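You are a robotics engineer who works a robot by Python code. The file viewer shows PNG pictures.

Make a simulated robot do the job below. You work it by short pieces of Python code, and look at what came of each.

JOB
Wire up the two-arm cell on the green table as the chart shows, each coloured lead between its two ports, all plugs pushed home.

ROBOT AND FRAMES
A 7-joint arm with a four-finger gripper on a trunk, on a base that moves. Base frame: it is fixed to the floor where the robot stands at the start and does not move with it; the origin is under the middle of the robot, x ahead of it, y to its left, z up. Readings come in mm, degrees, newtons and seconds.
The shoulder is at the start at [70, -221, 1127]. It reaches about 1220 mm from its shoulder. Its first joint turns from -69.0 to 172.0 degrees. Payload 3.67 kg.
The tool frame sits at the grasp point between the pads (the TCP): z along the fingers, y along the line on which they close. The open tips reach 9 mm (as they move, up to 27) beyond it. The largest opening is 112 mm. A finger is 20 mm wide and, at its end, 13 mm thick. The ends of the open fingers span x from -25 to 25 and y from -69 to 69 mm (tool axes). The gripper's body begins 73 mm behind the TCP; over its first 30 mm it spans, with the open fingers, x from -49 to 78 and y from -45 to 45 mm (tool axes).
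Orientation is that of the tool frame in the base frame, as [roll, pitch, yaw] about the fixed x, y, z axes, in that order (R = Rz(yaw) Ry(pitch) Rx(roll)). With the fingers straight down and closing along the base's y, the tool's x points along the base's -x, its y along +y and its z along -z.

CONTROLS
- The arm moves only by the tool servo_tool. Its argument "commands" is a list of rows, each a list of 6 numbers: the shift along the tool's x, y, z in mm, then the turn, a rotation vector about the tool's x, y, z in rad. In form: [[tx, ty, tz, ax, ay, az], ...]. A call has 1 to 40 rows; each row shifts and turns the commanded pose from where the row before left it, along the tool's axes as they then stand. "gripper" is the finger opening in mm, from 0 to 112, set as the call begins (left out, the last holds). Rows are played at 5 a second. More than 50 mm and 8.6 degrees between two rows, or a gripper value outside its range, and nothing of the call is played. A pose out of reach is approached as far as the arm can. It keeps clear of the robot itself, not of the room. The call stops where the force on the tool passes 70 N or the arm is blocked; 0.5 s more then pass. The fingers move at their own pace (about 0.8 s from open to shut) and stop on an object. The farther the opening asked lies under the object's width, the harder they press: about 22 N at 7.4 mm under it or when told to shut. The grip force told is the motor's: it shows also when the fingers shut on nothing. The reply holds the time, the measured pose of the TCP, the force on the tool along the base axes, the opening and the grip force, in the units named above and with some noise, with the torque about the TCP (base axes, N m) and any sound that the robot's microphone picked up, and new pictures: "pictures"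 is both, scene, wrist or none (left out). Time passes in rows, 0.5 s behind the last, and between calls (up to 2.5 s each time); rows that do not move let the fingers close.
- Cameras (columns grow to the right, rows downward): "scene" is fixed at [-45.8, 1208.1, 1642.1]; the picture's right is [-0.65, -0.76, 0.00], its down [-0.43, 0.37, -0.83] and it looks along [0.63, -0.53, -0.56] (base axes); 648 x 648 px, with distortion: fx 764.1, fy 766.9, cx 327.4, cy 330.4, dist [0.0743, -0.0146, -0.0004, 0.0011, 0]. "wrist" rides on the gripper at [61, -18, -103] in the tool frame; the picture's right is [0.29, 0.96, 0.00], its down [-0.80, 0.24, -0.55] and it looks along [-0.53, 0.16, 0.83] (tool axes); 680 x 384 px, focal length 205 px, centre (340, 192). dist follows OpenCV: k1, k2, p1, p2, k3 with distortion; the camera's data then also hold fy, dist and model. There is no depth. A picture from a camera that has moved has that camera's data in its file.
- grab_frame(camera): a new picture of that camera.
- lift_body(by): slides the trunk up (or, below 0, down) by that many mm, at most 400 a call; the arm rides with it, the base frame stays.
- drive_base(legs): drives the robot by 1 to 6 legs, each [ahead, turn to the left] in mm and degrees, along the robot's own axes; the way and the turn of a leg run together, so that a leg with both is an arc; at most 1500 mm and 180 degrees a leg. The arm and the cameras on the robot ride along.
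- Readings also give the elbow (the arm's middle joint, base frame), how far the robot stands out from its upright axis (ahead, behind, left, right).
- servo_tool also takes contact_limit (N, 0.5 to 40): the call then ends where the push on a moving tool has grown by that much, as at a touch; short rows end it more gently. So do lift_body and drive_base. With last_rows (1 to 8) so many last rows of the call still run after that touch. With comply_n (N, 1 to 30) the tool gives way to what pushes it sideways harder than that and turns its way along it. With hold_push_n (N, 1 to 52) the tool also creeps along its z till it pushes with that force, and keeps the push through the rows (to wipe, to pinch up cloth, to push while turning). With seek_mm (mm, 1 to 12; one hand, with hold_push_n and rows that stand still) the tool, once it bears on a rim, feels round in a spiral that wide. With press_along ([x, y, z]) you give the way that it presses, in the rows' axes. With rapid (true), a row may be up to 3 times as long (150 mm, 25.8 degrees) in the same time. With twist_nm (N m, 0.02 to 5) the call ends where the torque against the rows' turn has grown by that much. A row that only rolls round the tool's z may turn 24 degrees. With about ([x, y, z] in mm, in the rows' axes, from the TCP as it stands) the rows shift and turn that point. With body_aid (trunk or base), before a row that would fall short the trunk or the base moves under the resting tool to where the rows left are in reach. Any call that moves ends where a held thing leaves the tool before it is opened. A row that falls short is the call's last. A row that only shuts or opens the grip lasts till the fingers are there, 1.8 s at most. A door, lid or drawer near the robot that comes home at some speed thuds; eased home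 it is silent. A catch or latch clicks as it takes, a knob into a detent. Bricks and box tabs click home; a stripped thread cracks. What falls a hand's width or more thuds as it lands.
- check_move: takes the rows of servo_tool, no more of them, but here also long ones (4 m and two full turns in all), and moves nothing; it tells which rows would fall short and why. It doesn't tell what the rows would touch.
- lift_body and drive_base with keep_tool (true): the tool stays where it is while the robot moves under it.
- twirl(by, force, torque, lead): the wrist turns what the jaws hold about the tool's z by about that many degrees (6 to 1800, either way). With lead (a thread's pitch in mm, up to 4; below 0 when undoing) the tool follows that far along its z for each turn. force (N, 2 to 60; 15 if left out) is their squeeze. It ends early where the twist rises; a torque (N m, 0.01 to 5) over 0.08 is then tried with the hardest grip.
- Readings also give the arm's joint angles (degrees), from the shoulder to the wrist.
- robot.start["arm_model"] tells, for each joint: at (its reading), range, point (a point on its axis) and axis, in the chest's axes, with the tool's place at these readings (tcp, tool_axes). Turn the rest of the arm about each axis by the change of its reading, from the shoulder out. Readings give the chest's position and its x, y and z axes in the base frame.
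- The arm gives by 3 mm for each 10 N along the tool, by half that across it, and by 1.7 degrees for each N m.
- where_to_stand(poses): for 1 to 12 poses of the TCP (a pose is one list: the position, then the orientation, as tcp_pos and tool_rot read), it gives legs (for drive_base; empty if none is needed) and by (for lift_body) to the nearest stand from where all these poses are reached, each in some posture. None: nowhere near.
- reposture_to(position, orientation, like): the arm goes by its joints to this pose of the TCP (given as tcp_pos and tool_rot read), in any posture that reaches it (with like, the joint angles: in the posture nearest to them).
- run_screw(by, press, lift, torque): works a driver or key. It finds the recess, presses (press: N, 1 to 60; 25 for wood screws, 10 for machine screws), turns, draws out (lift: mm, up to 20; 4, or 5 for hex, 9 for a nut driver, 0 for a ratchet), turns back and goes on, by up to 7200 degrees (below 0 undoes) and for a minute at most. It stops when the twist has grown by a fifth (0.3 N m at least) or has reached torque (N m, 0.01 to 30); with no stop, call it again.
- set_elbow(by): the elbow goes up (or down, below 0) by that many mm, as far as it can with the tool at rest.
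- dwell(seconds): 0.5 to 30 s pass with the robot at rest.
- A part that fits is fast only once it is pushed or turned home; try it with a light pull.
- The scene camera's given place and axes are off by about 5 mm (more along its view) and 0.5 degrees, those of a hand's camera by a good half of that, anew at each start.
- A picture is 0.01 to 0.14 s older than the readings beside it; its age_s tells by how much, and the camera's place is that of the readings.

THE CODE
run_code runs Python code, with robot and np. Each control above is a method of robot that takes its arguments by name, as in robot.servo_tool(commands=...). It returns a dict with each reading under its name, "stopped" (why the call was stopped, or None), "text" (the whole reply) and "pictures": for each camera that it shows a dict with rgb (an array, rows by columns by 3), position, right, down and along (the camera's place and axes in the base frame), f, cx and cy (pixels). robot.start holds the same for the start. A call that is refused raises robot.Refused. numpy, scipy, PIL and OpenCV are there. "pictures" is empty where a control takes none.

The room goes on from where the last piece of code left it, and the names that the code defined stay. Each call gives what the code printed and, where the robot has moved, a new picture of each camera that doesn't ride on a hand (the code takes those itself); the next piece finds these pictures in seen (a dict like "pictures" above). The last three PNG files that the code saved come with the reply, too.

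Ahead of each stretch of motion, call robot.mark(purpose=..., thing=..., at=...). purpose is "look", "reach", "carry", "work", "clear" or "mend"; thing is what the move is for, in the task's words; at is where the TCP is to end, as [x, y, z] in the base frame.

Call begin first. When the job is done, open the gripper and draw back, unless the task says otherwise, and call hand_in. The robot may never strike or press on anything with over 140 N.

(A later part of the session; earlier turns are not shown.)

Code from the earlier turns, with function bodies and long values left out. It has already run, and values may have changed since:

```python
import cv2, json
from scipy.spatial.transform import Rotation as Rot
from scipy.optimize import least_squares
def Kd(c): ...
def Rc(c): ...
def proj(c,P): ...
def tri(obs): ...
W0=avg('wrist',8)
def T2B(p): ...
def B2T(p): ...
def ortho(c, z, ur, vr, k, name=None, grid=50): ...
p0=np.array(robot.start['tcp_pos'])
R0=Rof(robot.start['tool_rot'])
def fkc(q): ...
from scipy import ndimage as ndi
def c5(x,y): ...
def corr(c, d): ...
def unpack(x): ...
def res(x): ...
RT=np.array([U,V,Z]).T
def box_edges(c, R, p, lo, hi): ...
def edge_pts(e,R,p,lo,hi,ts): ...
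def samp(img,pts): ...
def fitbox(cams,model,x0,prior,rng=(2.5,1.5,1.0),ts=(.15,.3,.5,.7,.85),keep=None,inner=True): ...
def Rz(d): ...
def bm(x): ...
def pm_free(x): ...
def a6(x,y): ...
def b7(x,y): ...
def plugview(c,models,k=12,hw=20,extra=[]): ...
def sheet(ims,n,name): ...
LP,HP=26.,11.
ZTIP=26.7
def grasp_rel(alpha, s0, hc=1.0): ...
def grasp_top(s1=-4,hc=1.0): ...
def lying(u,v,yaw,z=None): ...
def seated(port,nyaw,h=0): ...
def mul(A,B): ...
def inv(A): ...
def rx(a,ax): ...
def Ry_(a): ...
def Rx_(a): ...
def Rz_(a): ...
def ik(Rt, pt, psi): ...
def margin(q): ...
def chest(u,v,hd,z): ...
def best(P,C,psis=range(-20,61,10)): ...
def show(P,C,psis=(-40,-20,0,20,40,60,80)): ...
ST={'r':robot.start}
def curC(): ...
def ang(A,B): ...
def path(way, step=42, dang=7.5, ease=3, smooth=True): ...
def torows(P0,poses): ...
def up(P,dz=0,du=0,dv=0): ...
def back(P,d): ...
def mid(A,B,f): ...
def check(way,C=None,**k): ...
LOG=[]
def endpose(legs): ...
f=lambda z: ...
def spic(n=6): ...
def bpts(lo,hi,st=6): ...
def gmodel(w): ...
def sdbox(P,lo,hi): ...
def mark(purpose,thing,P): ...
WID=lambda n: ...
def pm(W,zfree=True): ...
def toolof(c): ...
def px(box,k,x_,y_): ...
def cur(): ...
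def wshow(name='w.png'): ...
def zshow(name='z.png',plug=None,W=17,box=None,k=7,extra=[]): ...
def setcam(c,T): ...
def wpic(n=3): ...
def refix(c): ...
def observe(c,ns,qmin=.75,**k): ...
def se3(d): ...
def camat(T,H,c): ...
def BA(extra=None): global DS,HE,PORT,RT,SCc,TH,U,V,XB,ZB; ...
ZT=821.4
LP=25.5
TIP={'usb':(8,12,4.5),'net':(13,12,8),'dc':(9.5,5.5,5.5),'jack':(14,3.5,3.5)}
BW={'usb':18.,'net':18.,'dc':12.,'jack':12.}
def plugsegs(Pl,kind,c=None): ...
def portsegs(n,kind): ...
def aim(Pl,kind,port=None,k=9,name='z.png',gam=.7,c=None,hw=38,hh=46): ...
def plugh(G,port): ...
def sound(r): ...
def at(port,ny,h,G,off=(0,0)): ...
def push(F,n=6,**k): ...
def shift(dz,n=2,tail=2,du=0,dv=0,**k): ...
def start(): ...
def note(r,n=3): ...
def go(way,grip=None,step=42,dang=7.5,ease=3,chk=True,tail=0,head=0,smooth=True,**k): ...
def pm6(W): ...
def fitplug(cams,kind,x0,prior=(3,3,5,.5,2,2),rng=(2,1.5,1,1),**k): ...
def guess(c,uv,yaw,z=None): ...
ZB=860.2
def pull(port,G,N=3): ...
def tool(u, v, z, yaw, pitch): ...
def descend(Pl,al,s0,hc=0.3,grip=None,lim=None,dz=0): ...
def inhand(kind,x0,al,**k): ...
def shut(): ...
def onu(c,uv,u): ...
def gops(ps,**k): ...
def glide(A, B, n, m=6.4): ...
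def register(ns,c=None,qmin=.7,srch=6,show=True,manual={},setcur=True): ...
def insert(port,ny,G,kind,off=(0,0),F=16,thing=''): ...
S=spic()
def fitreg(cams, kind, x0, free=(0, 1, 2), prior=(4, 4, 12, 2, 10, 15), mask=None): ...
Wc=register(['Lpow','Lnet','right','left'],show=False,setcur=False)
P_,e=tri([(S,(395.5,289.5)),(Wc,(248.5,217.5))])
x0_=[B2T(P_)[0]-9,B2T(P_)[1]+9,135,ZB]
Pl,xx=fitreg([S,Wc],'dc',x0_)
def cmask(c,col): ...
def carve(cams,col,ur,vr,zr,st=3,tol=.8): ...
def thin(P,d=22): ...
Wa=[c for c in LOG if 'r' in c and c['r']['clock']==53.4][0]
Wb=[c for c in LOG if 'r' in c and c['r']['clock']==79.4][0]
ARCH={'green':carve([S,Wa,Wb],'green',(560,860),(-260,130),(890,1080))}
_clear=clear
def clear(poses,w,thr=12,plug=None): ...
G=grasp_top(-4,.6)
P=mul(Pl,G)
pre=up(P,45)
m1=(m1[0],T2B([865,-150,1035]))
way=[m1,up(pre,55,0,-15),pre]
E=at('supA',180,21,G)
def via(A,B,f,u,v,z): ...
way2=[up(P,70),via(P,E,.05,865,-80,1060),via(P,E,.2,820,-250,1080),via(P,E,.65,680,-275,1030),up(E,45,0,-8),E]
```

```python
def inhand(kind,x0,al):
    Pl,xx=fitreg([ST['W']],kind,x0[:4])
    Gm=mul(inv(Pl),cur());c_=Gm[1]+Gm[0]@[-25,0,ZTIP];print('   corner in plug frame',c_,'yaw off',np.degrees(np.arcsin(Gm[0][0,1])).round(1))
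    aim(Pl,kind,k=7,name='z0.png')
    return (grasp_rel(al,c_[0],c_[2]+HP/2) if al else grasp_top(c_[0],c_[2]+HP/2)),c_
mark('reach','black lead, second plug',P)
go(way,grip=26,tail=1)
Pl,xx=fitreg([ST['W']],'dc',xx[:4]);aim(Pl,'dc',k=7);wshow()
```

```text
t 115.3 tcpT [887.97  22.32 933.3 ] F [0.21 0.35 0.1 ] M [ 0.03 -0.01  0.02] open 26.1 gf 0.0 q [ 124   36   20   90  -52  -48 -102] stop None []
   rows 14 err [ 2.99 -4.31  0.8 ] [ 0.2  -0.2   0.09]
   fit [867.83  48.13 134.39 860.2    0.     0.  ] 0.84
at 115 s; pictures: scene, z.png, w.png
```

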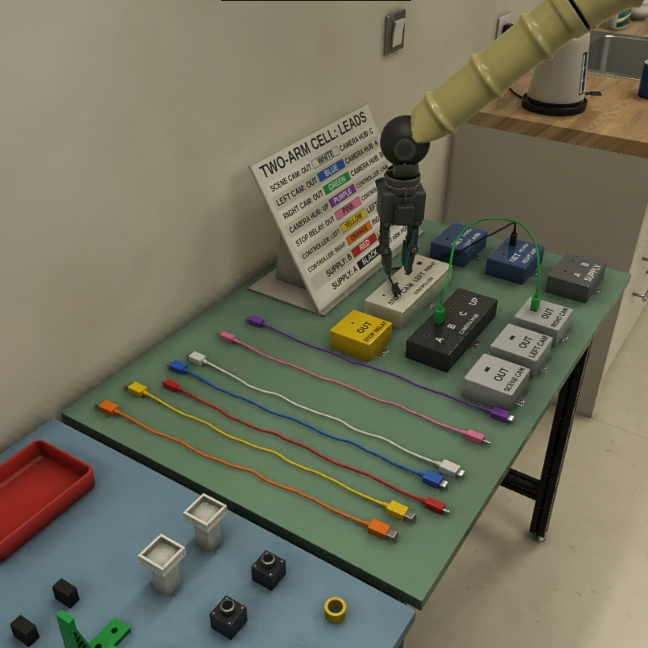

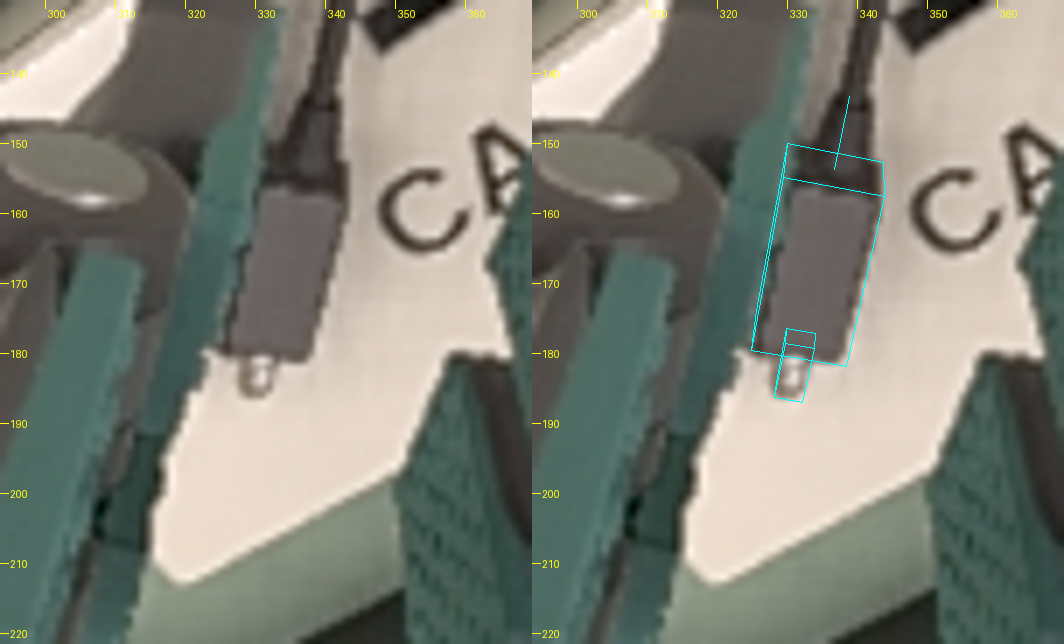

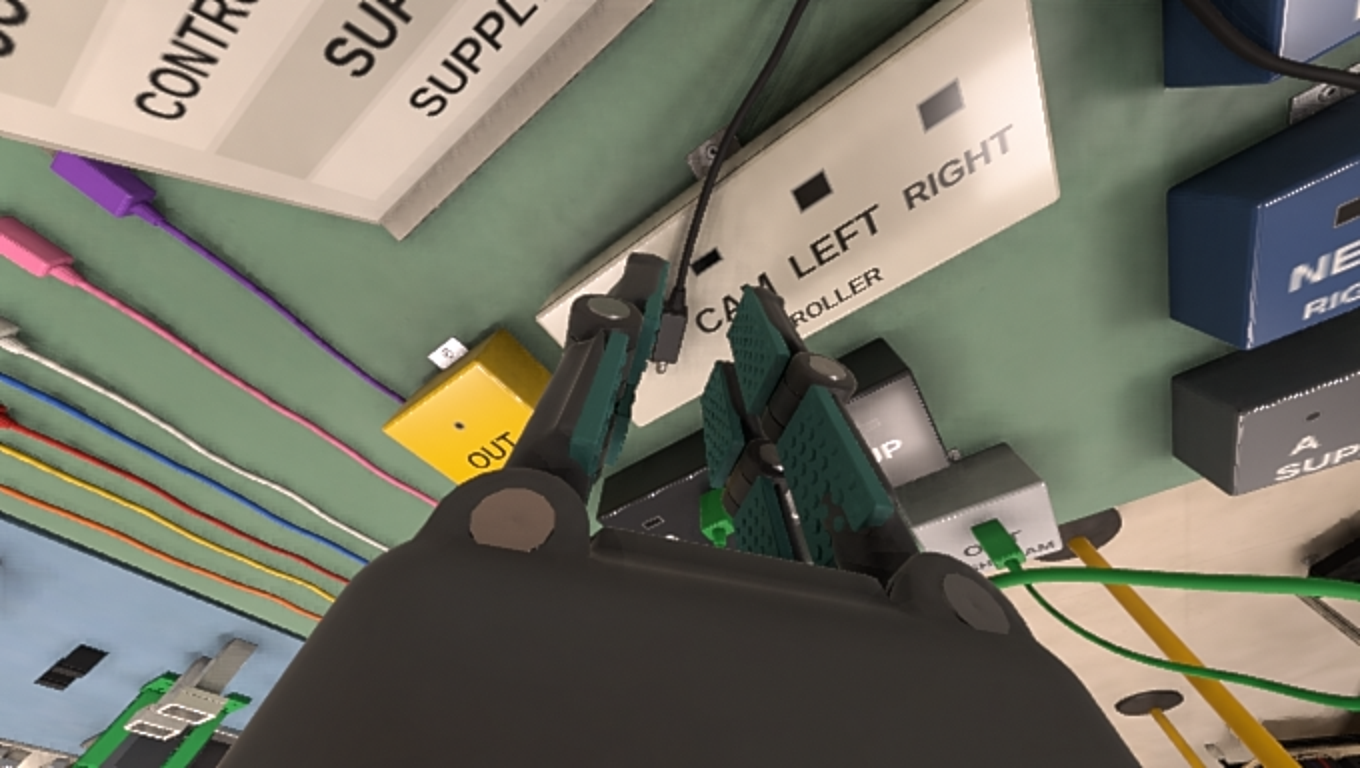

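```python
def go(way,grip=None,step=42,dang=7.5,ease=3,chk=True,tail=0,head=0,smooth=True,**k):
    A=start();ps=path([A]+list(way),step,dang,ease,smooth);rows=[[0.]*6]*head+torows(A,ps)+[[0.]*6]*tail
    assert len(rows)<=40,len(rows)
    if chk:
        t=robot.check_move(commands=rows)['text']
        if not t.startswith('every row'): print('NOT MOVED',len(rows),t);return None
    if grip is not None: k['gripper']=grip
    r=note(robot.servo_tool(commands=rows,**k))
    E=mul(inv(way[-1]),cur());print('   rows',len(rows),'err',B2T(cur()[1]-way[-1][1]),np.degrees(Rot.from_matrix(E[0]).as_rotvec()),'chest',r['chest position'])
    if r['stopped'] is None and np.linalg.norm(E[1])<10: ST['cmd']=mid(way[-1],cur(),.5 if np.linalg.norm(r['force'])<2.5 else 0)
    return r
ST['cmd']=mid(pre,cur(),.5)
Pl=lying(867.6,47.6,133,ZB)
descend(Pl,0,-4,.6)
G,c_=inhand('dc',xx,0)
if abs(c_[1])<3.5 and -7<c_[0]<-2.5 and c_[2]<-3:
    shut();aim(mul(cur(),inv(G)),'dc',k=7)
```

```text
t 116.9 tcpT [886.72  26.55 887.5 ] F [ 0.21 -0.69  0.4 ] M [0.   0.04 0.01] open 26.1 gf 0.0 q [ 119   35   21   88  -53  -45 -105] stop None ['mean force: [0.01, 0.0, -0.26]']
   rows 8 err [-0.66  0.16  0.  ] [ 0.1  -0.3   0.26] chest [-52.0, 345.7, 1250.7]
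   fit [866.56  47.55 135.51 860.2    0.     0.  ] 1.14
   corner in plug frame [-4.   -0.4  -4.77] yaw off 2.8
t 117.7 tcpT [886.24  26.69 887.4 ] F [ 0.29 -0.09 -0.9 ] M [-0.02 -0.02 -0.01] open 13.3 gf 22.3 q [ 120   35   20   89  -53  -45 -104] stop None ['mean force: [-0.02, 0.06, 0.07]']
at 118 s; pictures: scene, z0.png, z.png
```

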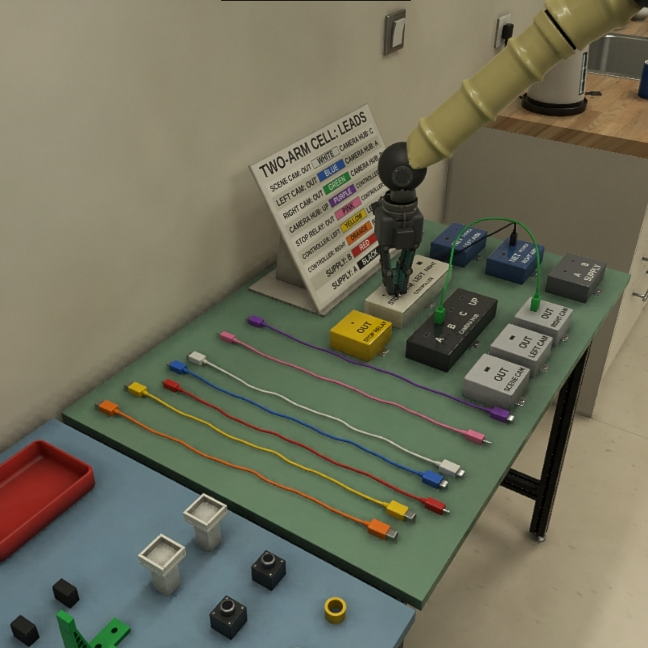

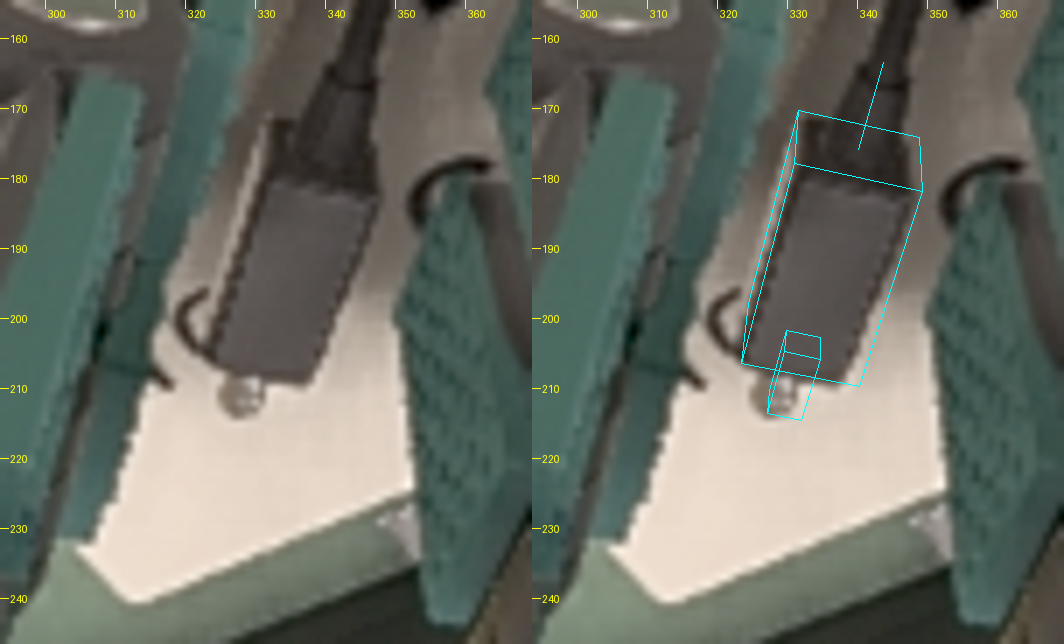

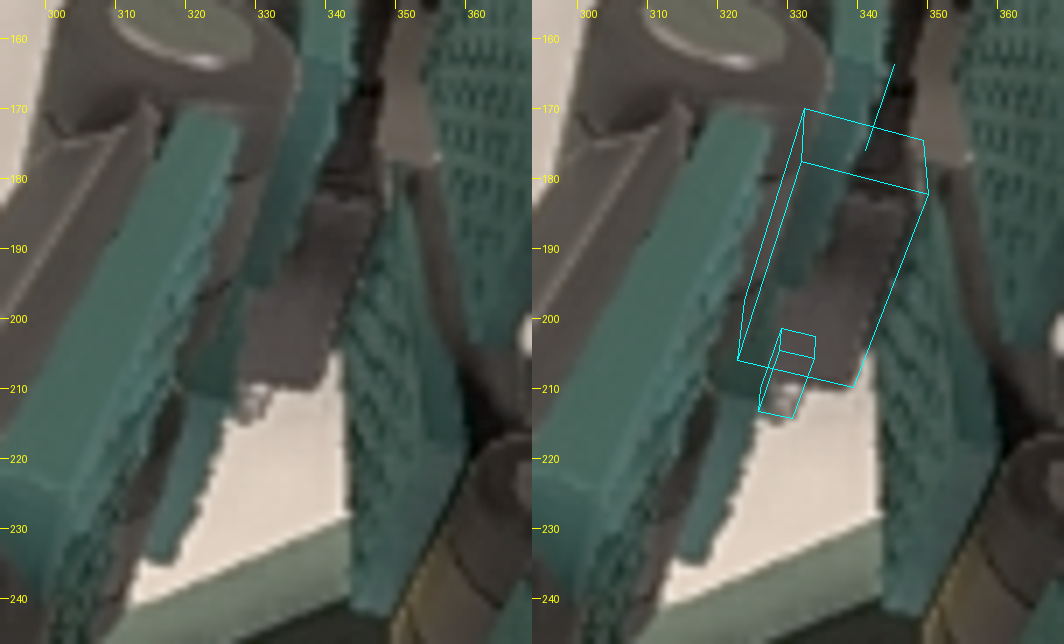

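```python
BW.update(dc=12.,jack=12.,usb=17.,net=17.)
def yoff(G,y=-.6,dn=0,ds=0):
    Pi=inv(G);return inv((Pi[0],Pi[1]+[0,y,0]+Pi[0]@[ds,0,dn]))
G=yoff(G,-.6,.3,.3)
P=cur();E=at('supA',180,21,G)
way2=[up(P,70),via(P,E,.05,865,-80,1060),via(P,E,.2,820,-250,1080),via(P,E,.65,680,-275,1030),up(E,45,0,-8),E]
mark('carry','black lead to SUPPLY A',at('supA',180,1,G))
go(way2,step=38,dang=7,tail=1)
wshow();register(['supB','Rnet','Lnet'],srch=5);aim(mul(cur(),inv(G)),'dc','supA');plugh(G,'supA')
```

```text
t 124.4 tcpT [ 611.92 -223.73  910.4 ] F [0.84 0.38 0.2 ] M [-0.05 -0.03  0.  ] open 13.3 gf 22.1 q [ 108   35  -33  122  -39  115 -172] stop None []
   rows 27 err [ 1.29 -1.22 -0.1 ] [ 0.25 -0.03  0.2 ] chest [-52.0, 345.5, 1250.9]
   supB [-2.36  4.56] 0.51 dropped
   Rnet [-2.74 -4.91] 0.66 dropped
   Lnet [2.67 1.82] 0.59 dropped
Traceback (most recent call last):
  File "code54", line 10, in <module>
    wshow();register(['supB','Rnet','Lnet'],srch=5);aim(mul(cur(),inv(G)),'dc','supA');plugh(G,'supA')
            ~~~~~~~~^^^^^^^^^^^^^^^^^^^^^^^^^^^^^^^
  File "code44", line 19, in register
    s_=least_squares(res,np.zeros(6),loss='soft_l1');print('   correction',s_.x,'res',(s_.fun[:-6]*.3).round(1))
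  File "code44", line 18, in res
    return np.r_[((np.atleast_2d(proj(cw,np.array([T2B([*PORT[k],ZB]) for k in o])))-np.array(list(o.values())))/.3).ravel(),x[:3]/[2.5,2.5,.8],x[3:]/[.15,.15,.25]]
                                 ~~~~^^^^^^^^^^^^^^^^^^^^^^^^^^^^^^^^^^^^^^^^^^^^^^
  File "code2", line 23, in proj
    Q=(P-c['position'])@Rc(c).T
       ~^~~~~~~~~~~~~~
ValueError: operands could not be broadcast together with shapes (1,0) (3,)
at 125 s; pictures: scene, w.png, reg.png
```

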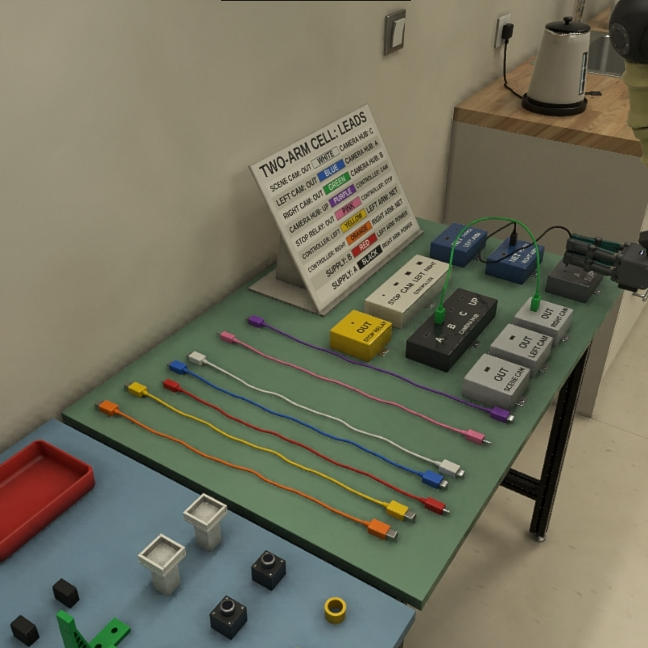

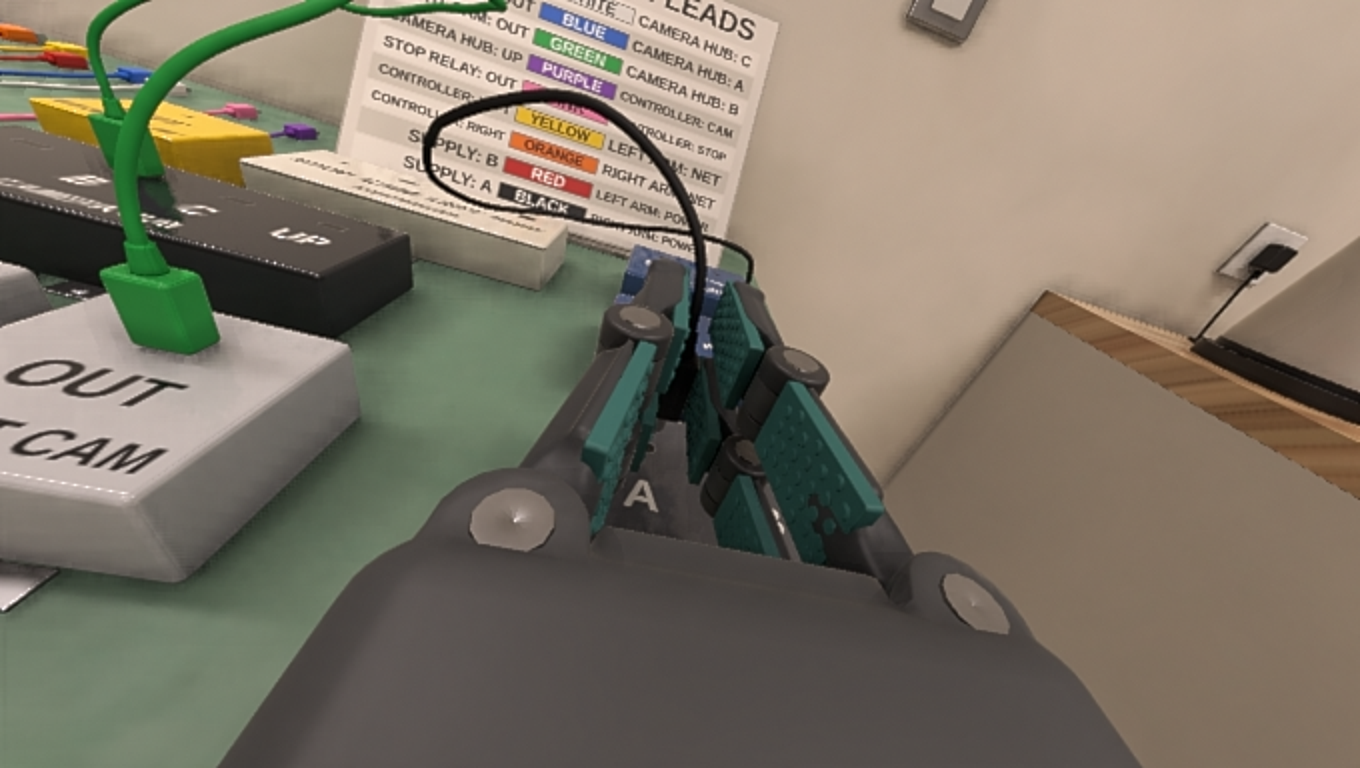

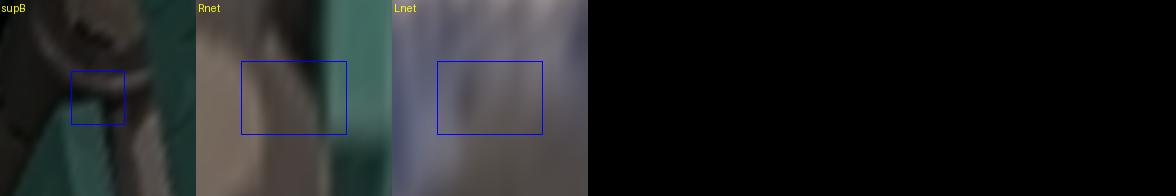

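```python
aim(mul(cur(),inv(G)),'dc','supA',gam=.5);plugh(G,'supA')
S=spic();aim(mul(cur(),inv(G)),'dc','supA',c=S,name='s.png',k=14,hw=22,hh=22)
for ny in(150,160,170,180):
    P=at('supA',ny,-6,G);Q=mul(inv(curC()),P)
    print(ny,robot.check_move(commands=torows(cur(),path([cur(),at('supA',ny,12,G),P],5,5)))['text'])
    for ps in(-10,0,10,20,30): print('    ',ps,[q.round().astype(int).tolist() for q in ik(*Q,np.radians(ps)) if q[5]>0 and margin(q)[:4].min()>0])
```

```text
plug face rel. port [ 1.27 -1.03 20.9 ]
150 every row is in reach
     -10 [[107, 35, -17, 126, -3, 113, -174]]
     0 [[110, 43, -14, 126, -10, 112, 176]]
     10 [[112, 52, -11, 126, -18, 110, 167]]
     20 [[115, 60, -8, 126, -24, 106, 158]]
     30 [[117, 69, -4, 126, -30, 102, 149]]
160 every row is in reach
     -10 [[109, 41, -20, 125, -20, 112, 180]]
     0 [[113, 49, -17, 125, -27, 108, 171]]
     10 [[117, 57, -15, 125, -34, 104, 163]]
     20 [[121, 66, -14, 125, -39, 98, 155]]
     30 [[127, 74, -15, 125, -44, 92, 148]]
170 every row is in reach
     -10 [[111, 46, -23, 123, -36, 109, 176]]
     0 [[116, 54, -22, 123, -42, 103, 168]]
     10 [[122, 61, -21, 123, -48, 97, 162]]
     20 [[130, 69, -23, 123, -52, 90, 156]]
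     30 [[143, 77, -30, 123, -56, 82, 151]]
180 would fall short: row 3 (row 3: joint 6, 7 at its end (1 is at the shoulder); short by 6.0 mm and 1.0 degrees; another posture of the arm reaches the last pose; with body_aid the robot looks for a place from which the rows are in reach)
     -10 [[114, 49, -27, 119, -50, 105, 174]]
     0 [[120, 57, -26, 119, -56, 98, 169]]
     10 [[128, 64, -27, 119, -60, 90, 164]]
     20 [[138, 71, -31, 119, -65, 82, 160]]
     30 [[158, 78, -44, 119, -68, 74, 156], [-22, 102, 136, 119, -68, 74, 156]]
at 125 s; pictures: scene, z.png, s.png
```

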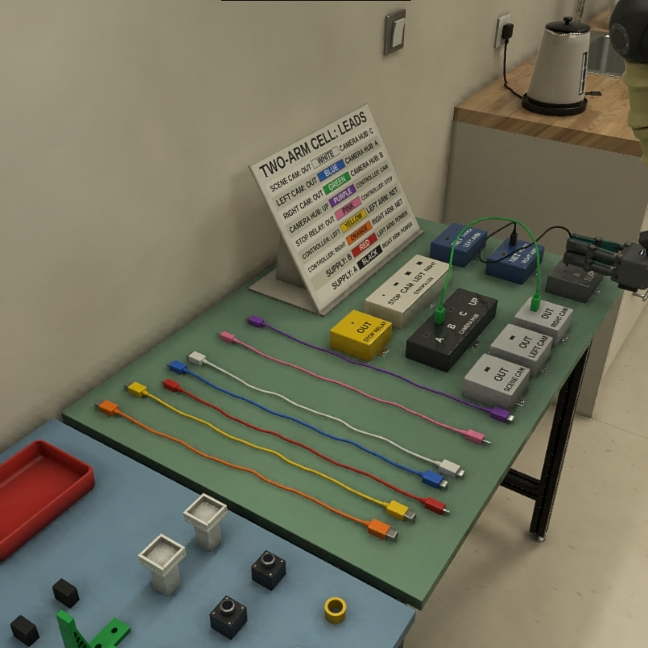

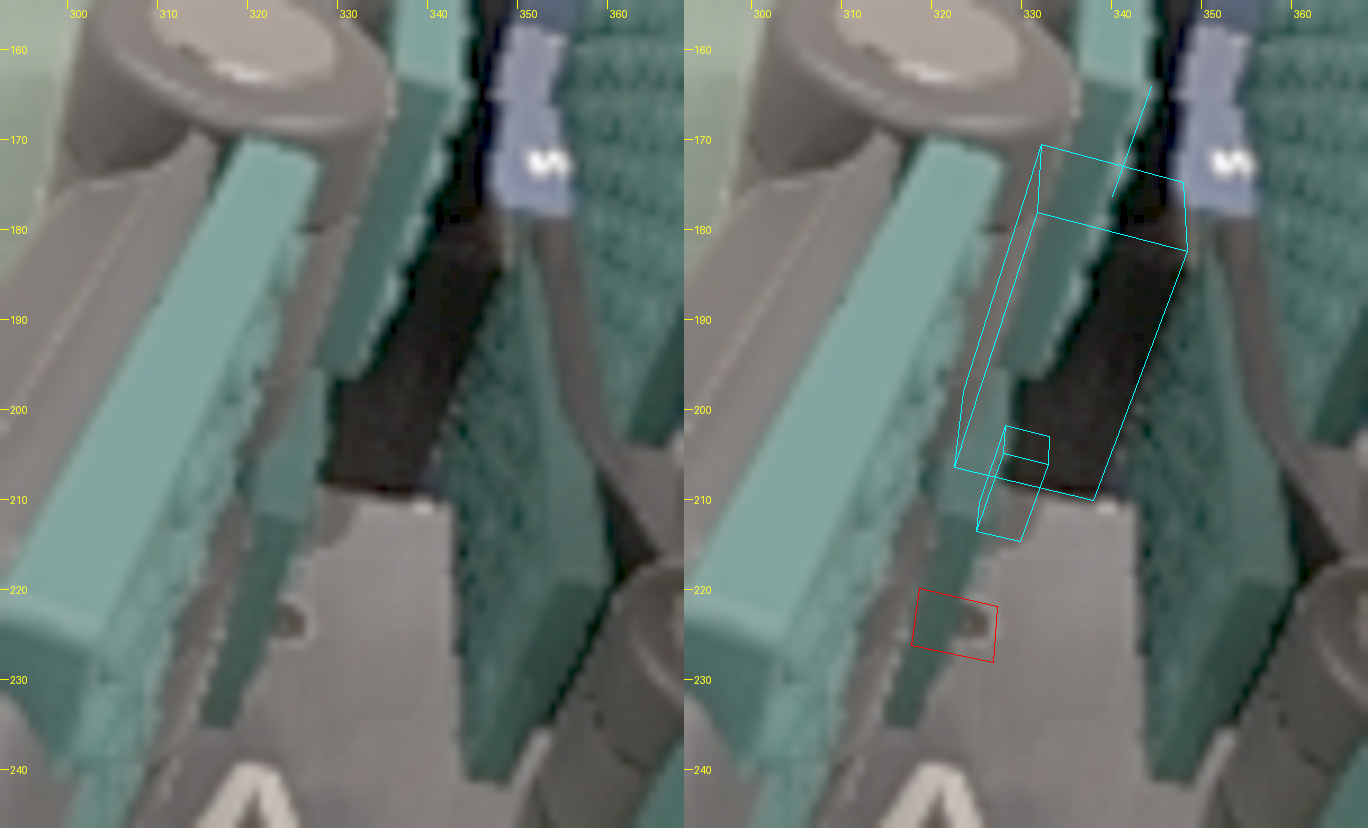

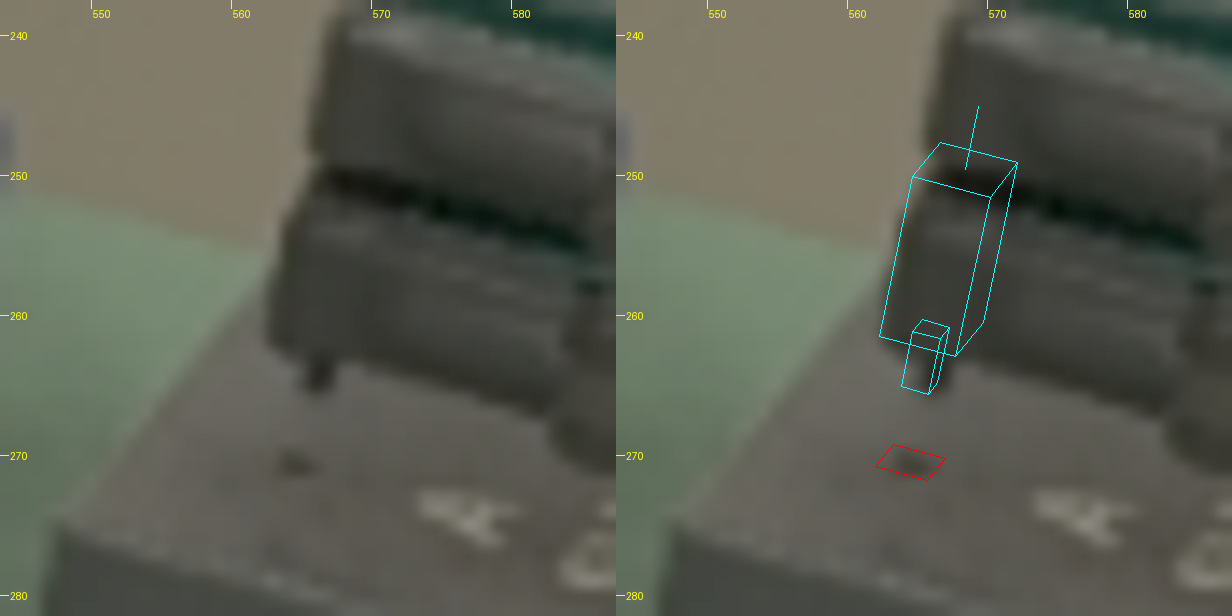

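```python
NY=148;print(clear([at('supA',NY,0,G)],24,15))
go([at('supA',NY,13,G)],step=6,dang=6,ease=2,tail=2)
aim(mul(cur(),inv(G)),'dc','supA',gam=.5);plugh(G,'supA');wshow()
S=spic();aim(mul(cur(),inv(G)),'dc','supA',c=S,name='s.png',k=14,hw=22,hh=22)
```

```text
{('finger', 'sup'): 4.3, ('link', 'sup'): 3.3}
t 126.7 tcpT [ 610.97 -210.41  902.8 ] F [ 0.05 -0.54  1.2 ] M [-0.04  0.02 -0.04] open 13.3 gf 21.7 q [ 108   31  -19  128    3  112 -170] stop None ['mean force: [-0.2, -0.08, -0.33]']
   rows 9 err [-2.62  0.54  0.3 ] [ 0.05  0.1  -0.02] chest [-52.5, 345.5, 1250.0]
   plug face rel. port [-2.58  0.52 13.34]
at 127 s; pictures: scene, z.png, w.png, s.png
```

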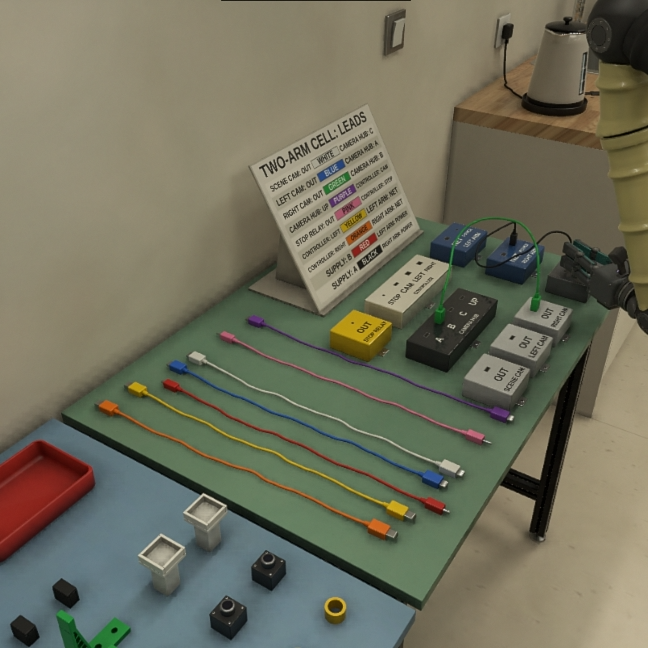

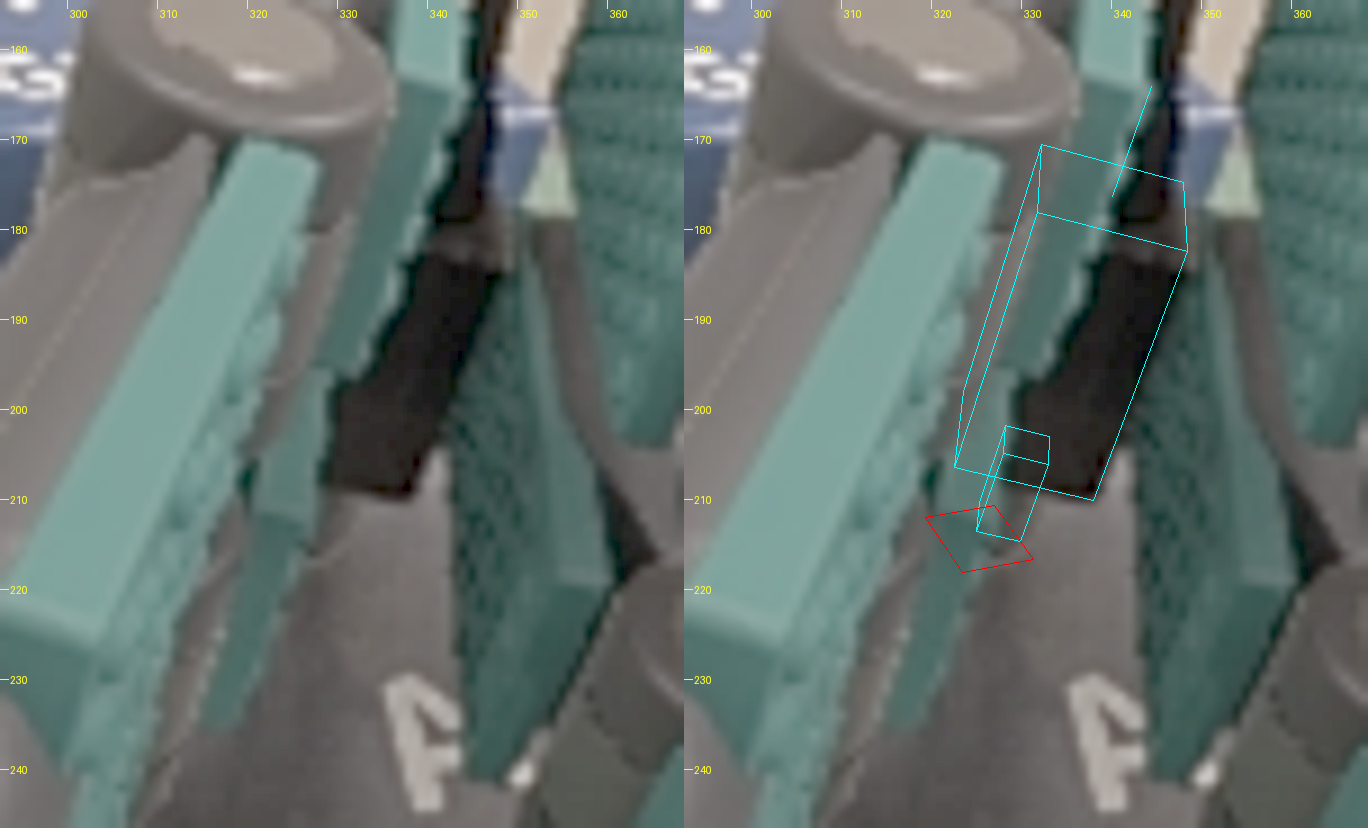

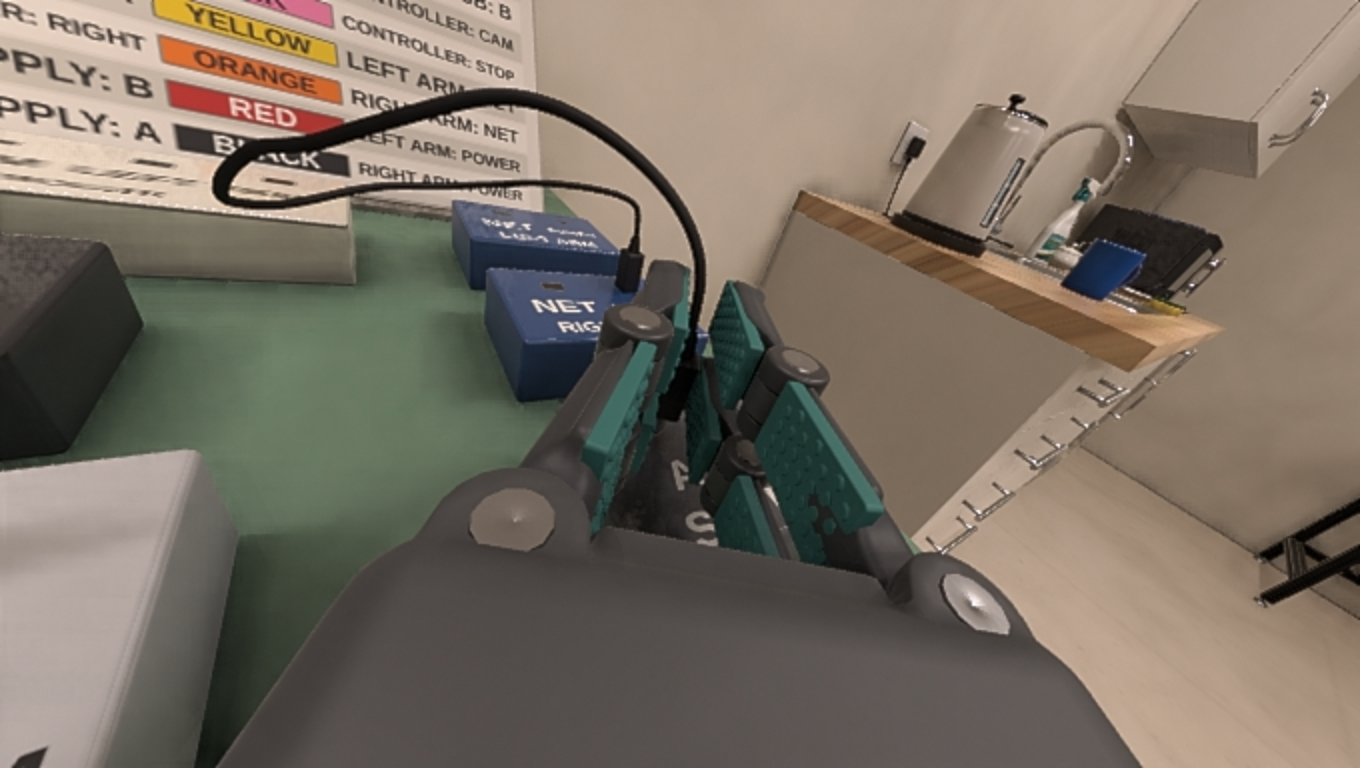

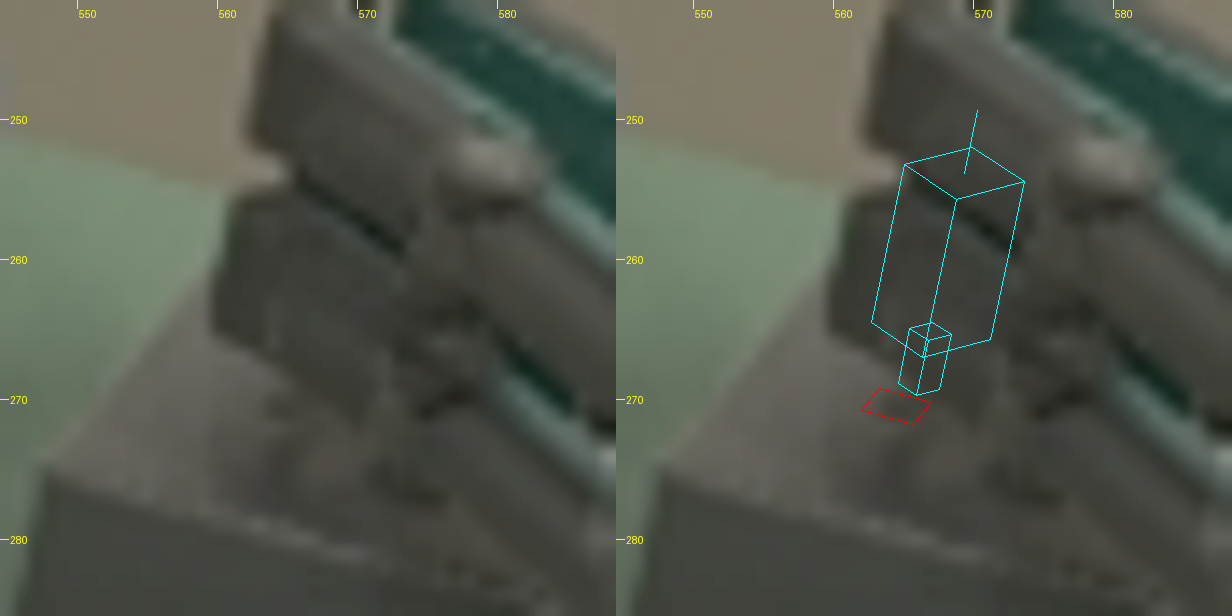

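```python
REF0=register(['rcam','A','B','C','UP','Rnet','Rpow','Lnet','Lpow'],c=setcam(W0,(R0,p0)),show=False,setcur=False)
def match(c,ref,ur,vr,srch=6,k=4,z=None):
    z=ZB if z is None else z
    f=lambda im:(lambda g:(ndi.gaussian_filter(g,1.5)-ndi.gaussian_filter(g,12)).astype(np.float32))(np.array(im).astype(float).mean(2))
    a=ortho(c,z,ur,vr,k,None,0);b=ortho(ref,z,(ur[0]-srch,ur[1]+srch),(vr[0]-srch,vr[1]+srch),k,None,0)
    m=cv2.matchTemplate(f(b),f(a),cv2.TM_CCOEFF_NORMED);i,j=np.unravel_index(m.argmax(),m.shape)
    d=np.array([srch-i/k,srch-j/k]);print('   true minus seen',d,round(float(m.max()),2));return d,a,b
d,a,b=match(ST['W'],REF0,(598,616),(-229,-214))
sheet([ortho(ST['W'],ZB,(585,645),(-250,-200),10,None,10),ortho(REF0,ZB,(585,645),(-250,-200),10,None,10)],2,'a.png')
```

```text
rcam [ 0.3  -0.54] 0.94 
   A [ 0.01 -1.81] 0.88 
   B [-0.09 -1.47] 0.82 
   C [-0.3  -1.25] 0.86 
   UP [-0.24 -1.06] 0.82 
   Rnet [-0.64 -0.14] 0.95 
   Rpow [-0.53  0.11] 0.95 
   Lnet [-0.72 -0.48] 0.9 
   Lpow [-1.67 -0.16] 0.95 
   correction [ 0.05 -0.5   0.75  0.05 -0.02  0.1 ] res [ 0.  -0.1  0.  -0.  -0.  -0.  -0.1  0.1  0.   0.  -0.   0.1 -0.  -0.   0.1 -0.1 -0.1  0.2]
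   true minus seen [0.25 0.5 ] 0.74
at 127 s; pictures: a.png
```

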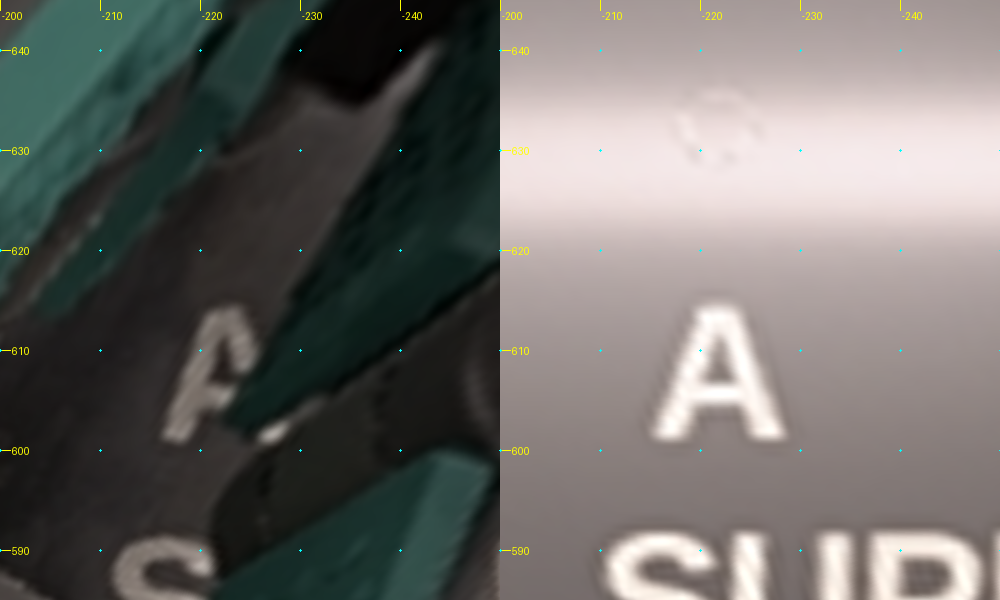

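```python
def pull(port,G):
    z=abs(cur()[0][2,2]);h0=plugh(G,port)[2]
    r=shift(5.2+4.2*z*z,3,2);d=plugh(G,port);return d[2]-h0<1.5
ST['cmd']=None
ok=insert('supA',NY,G,'dc',(-.3,-.5),thing='black lead into SUPPLY A')
aim(mul(cur(),inv(G)),'dc','supA',gam=.5)
if ok: print(pull('supA',G))
```

```text
t 127.9 tcpT [ 614.39 -210.49  900.5 ] F [ 1.01 -0.82 -0.1 ] M [-0.02 -0.03 -0.01] open 13.3 gf 21.9 q [ 107   29  -20  128    5  112 -167] stop stopped in row 3: the force on the tool changed by as much as was asked; the commanded pose now lies on the row's line, as far along as the tool got ["stopped in row 3: the force on the tool changed by as much as was asked; the commanded pose now lies on the row's line, as far along as the tool got"]
   rows 5 err [ 1.1   0.97 11.  ] [ 0.15  0.2  -0.04] chest [-51.7, 345.6, 1251.9]
   plug face rel. port [ 0.9   0.44 11.08]
ON THE RIM
at 128 s; pictures: scene, z.png
```

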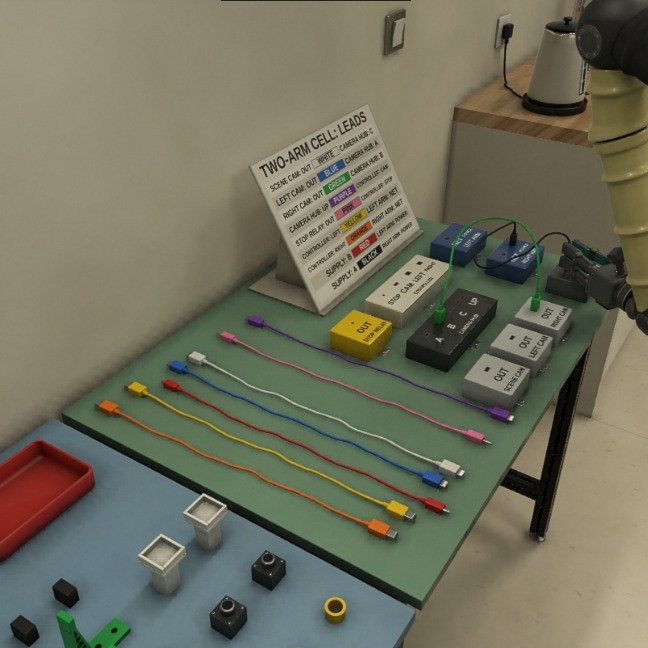

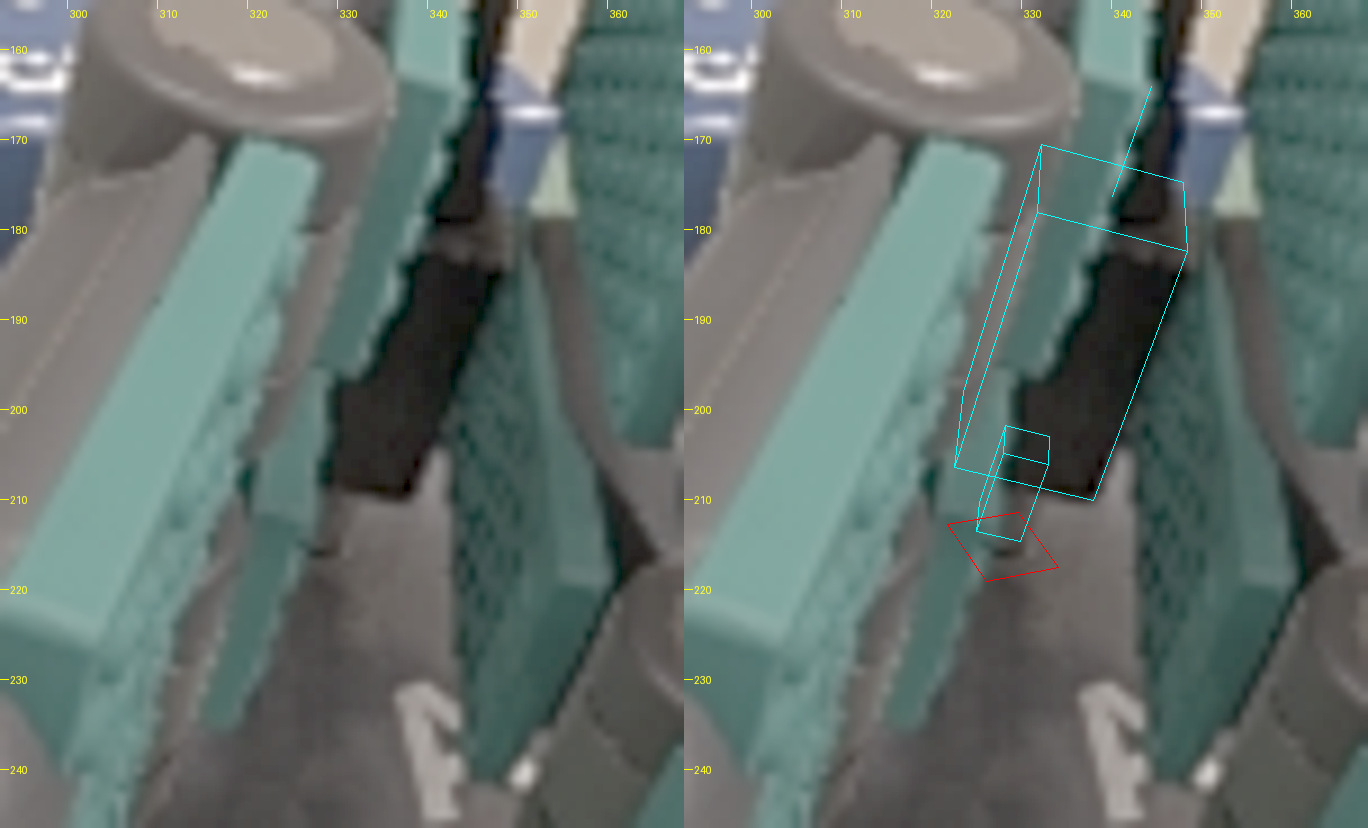

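```python
note(robot.servo_tool(commands=[[0,0,-.9,0,0,0]]))
r=push(16,3,seek_mm=3);plugh(G,'supA');aim(mul(cur(),inv(G)),'dc','supA',gam=.5)
```

```text
t 128.5 tcpT [ 613.56 -211.18  901.4 ] F [0.03 0.1  0.6 ] M [0.   0.   0.03] open 13.3 gf 22.2 q [ 106   27  -20  128    6  112 -165] stop None []
t 132.3 tcpT [ 613.5  -209.28  889.5 ] F [0.95 0.03 1.7 ] M [-0.   -0.01  0.01] open 13.3 gf 21.2 q [ 103   28  -19  126    7  115 -165] stop stopped in row 3: it sank and bears again, or is held from two sides; the commanded pose is now the measured one ['mean force: [0.83, 1.08, 6.1]', 'the tool went since the first touch: [-1.0, 0.4, -7.2]', 'heard: snap', 'stopped in row 3: it sank and bears again, or is held from two sides; the commanded pose is now the measured one']
   plug face rel. port [1.11 1.24 0.98]
at 132 s; pictures: scene, z.png
```

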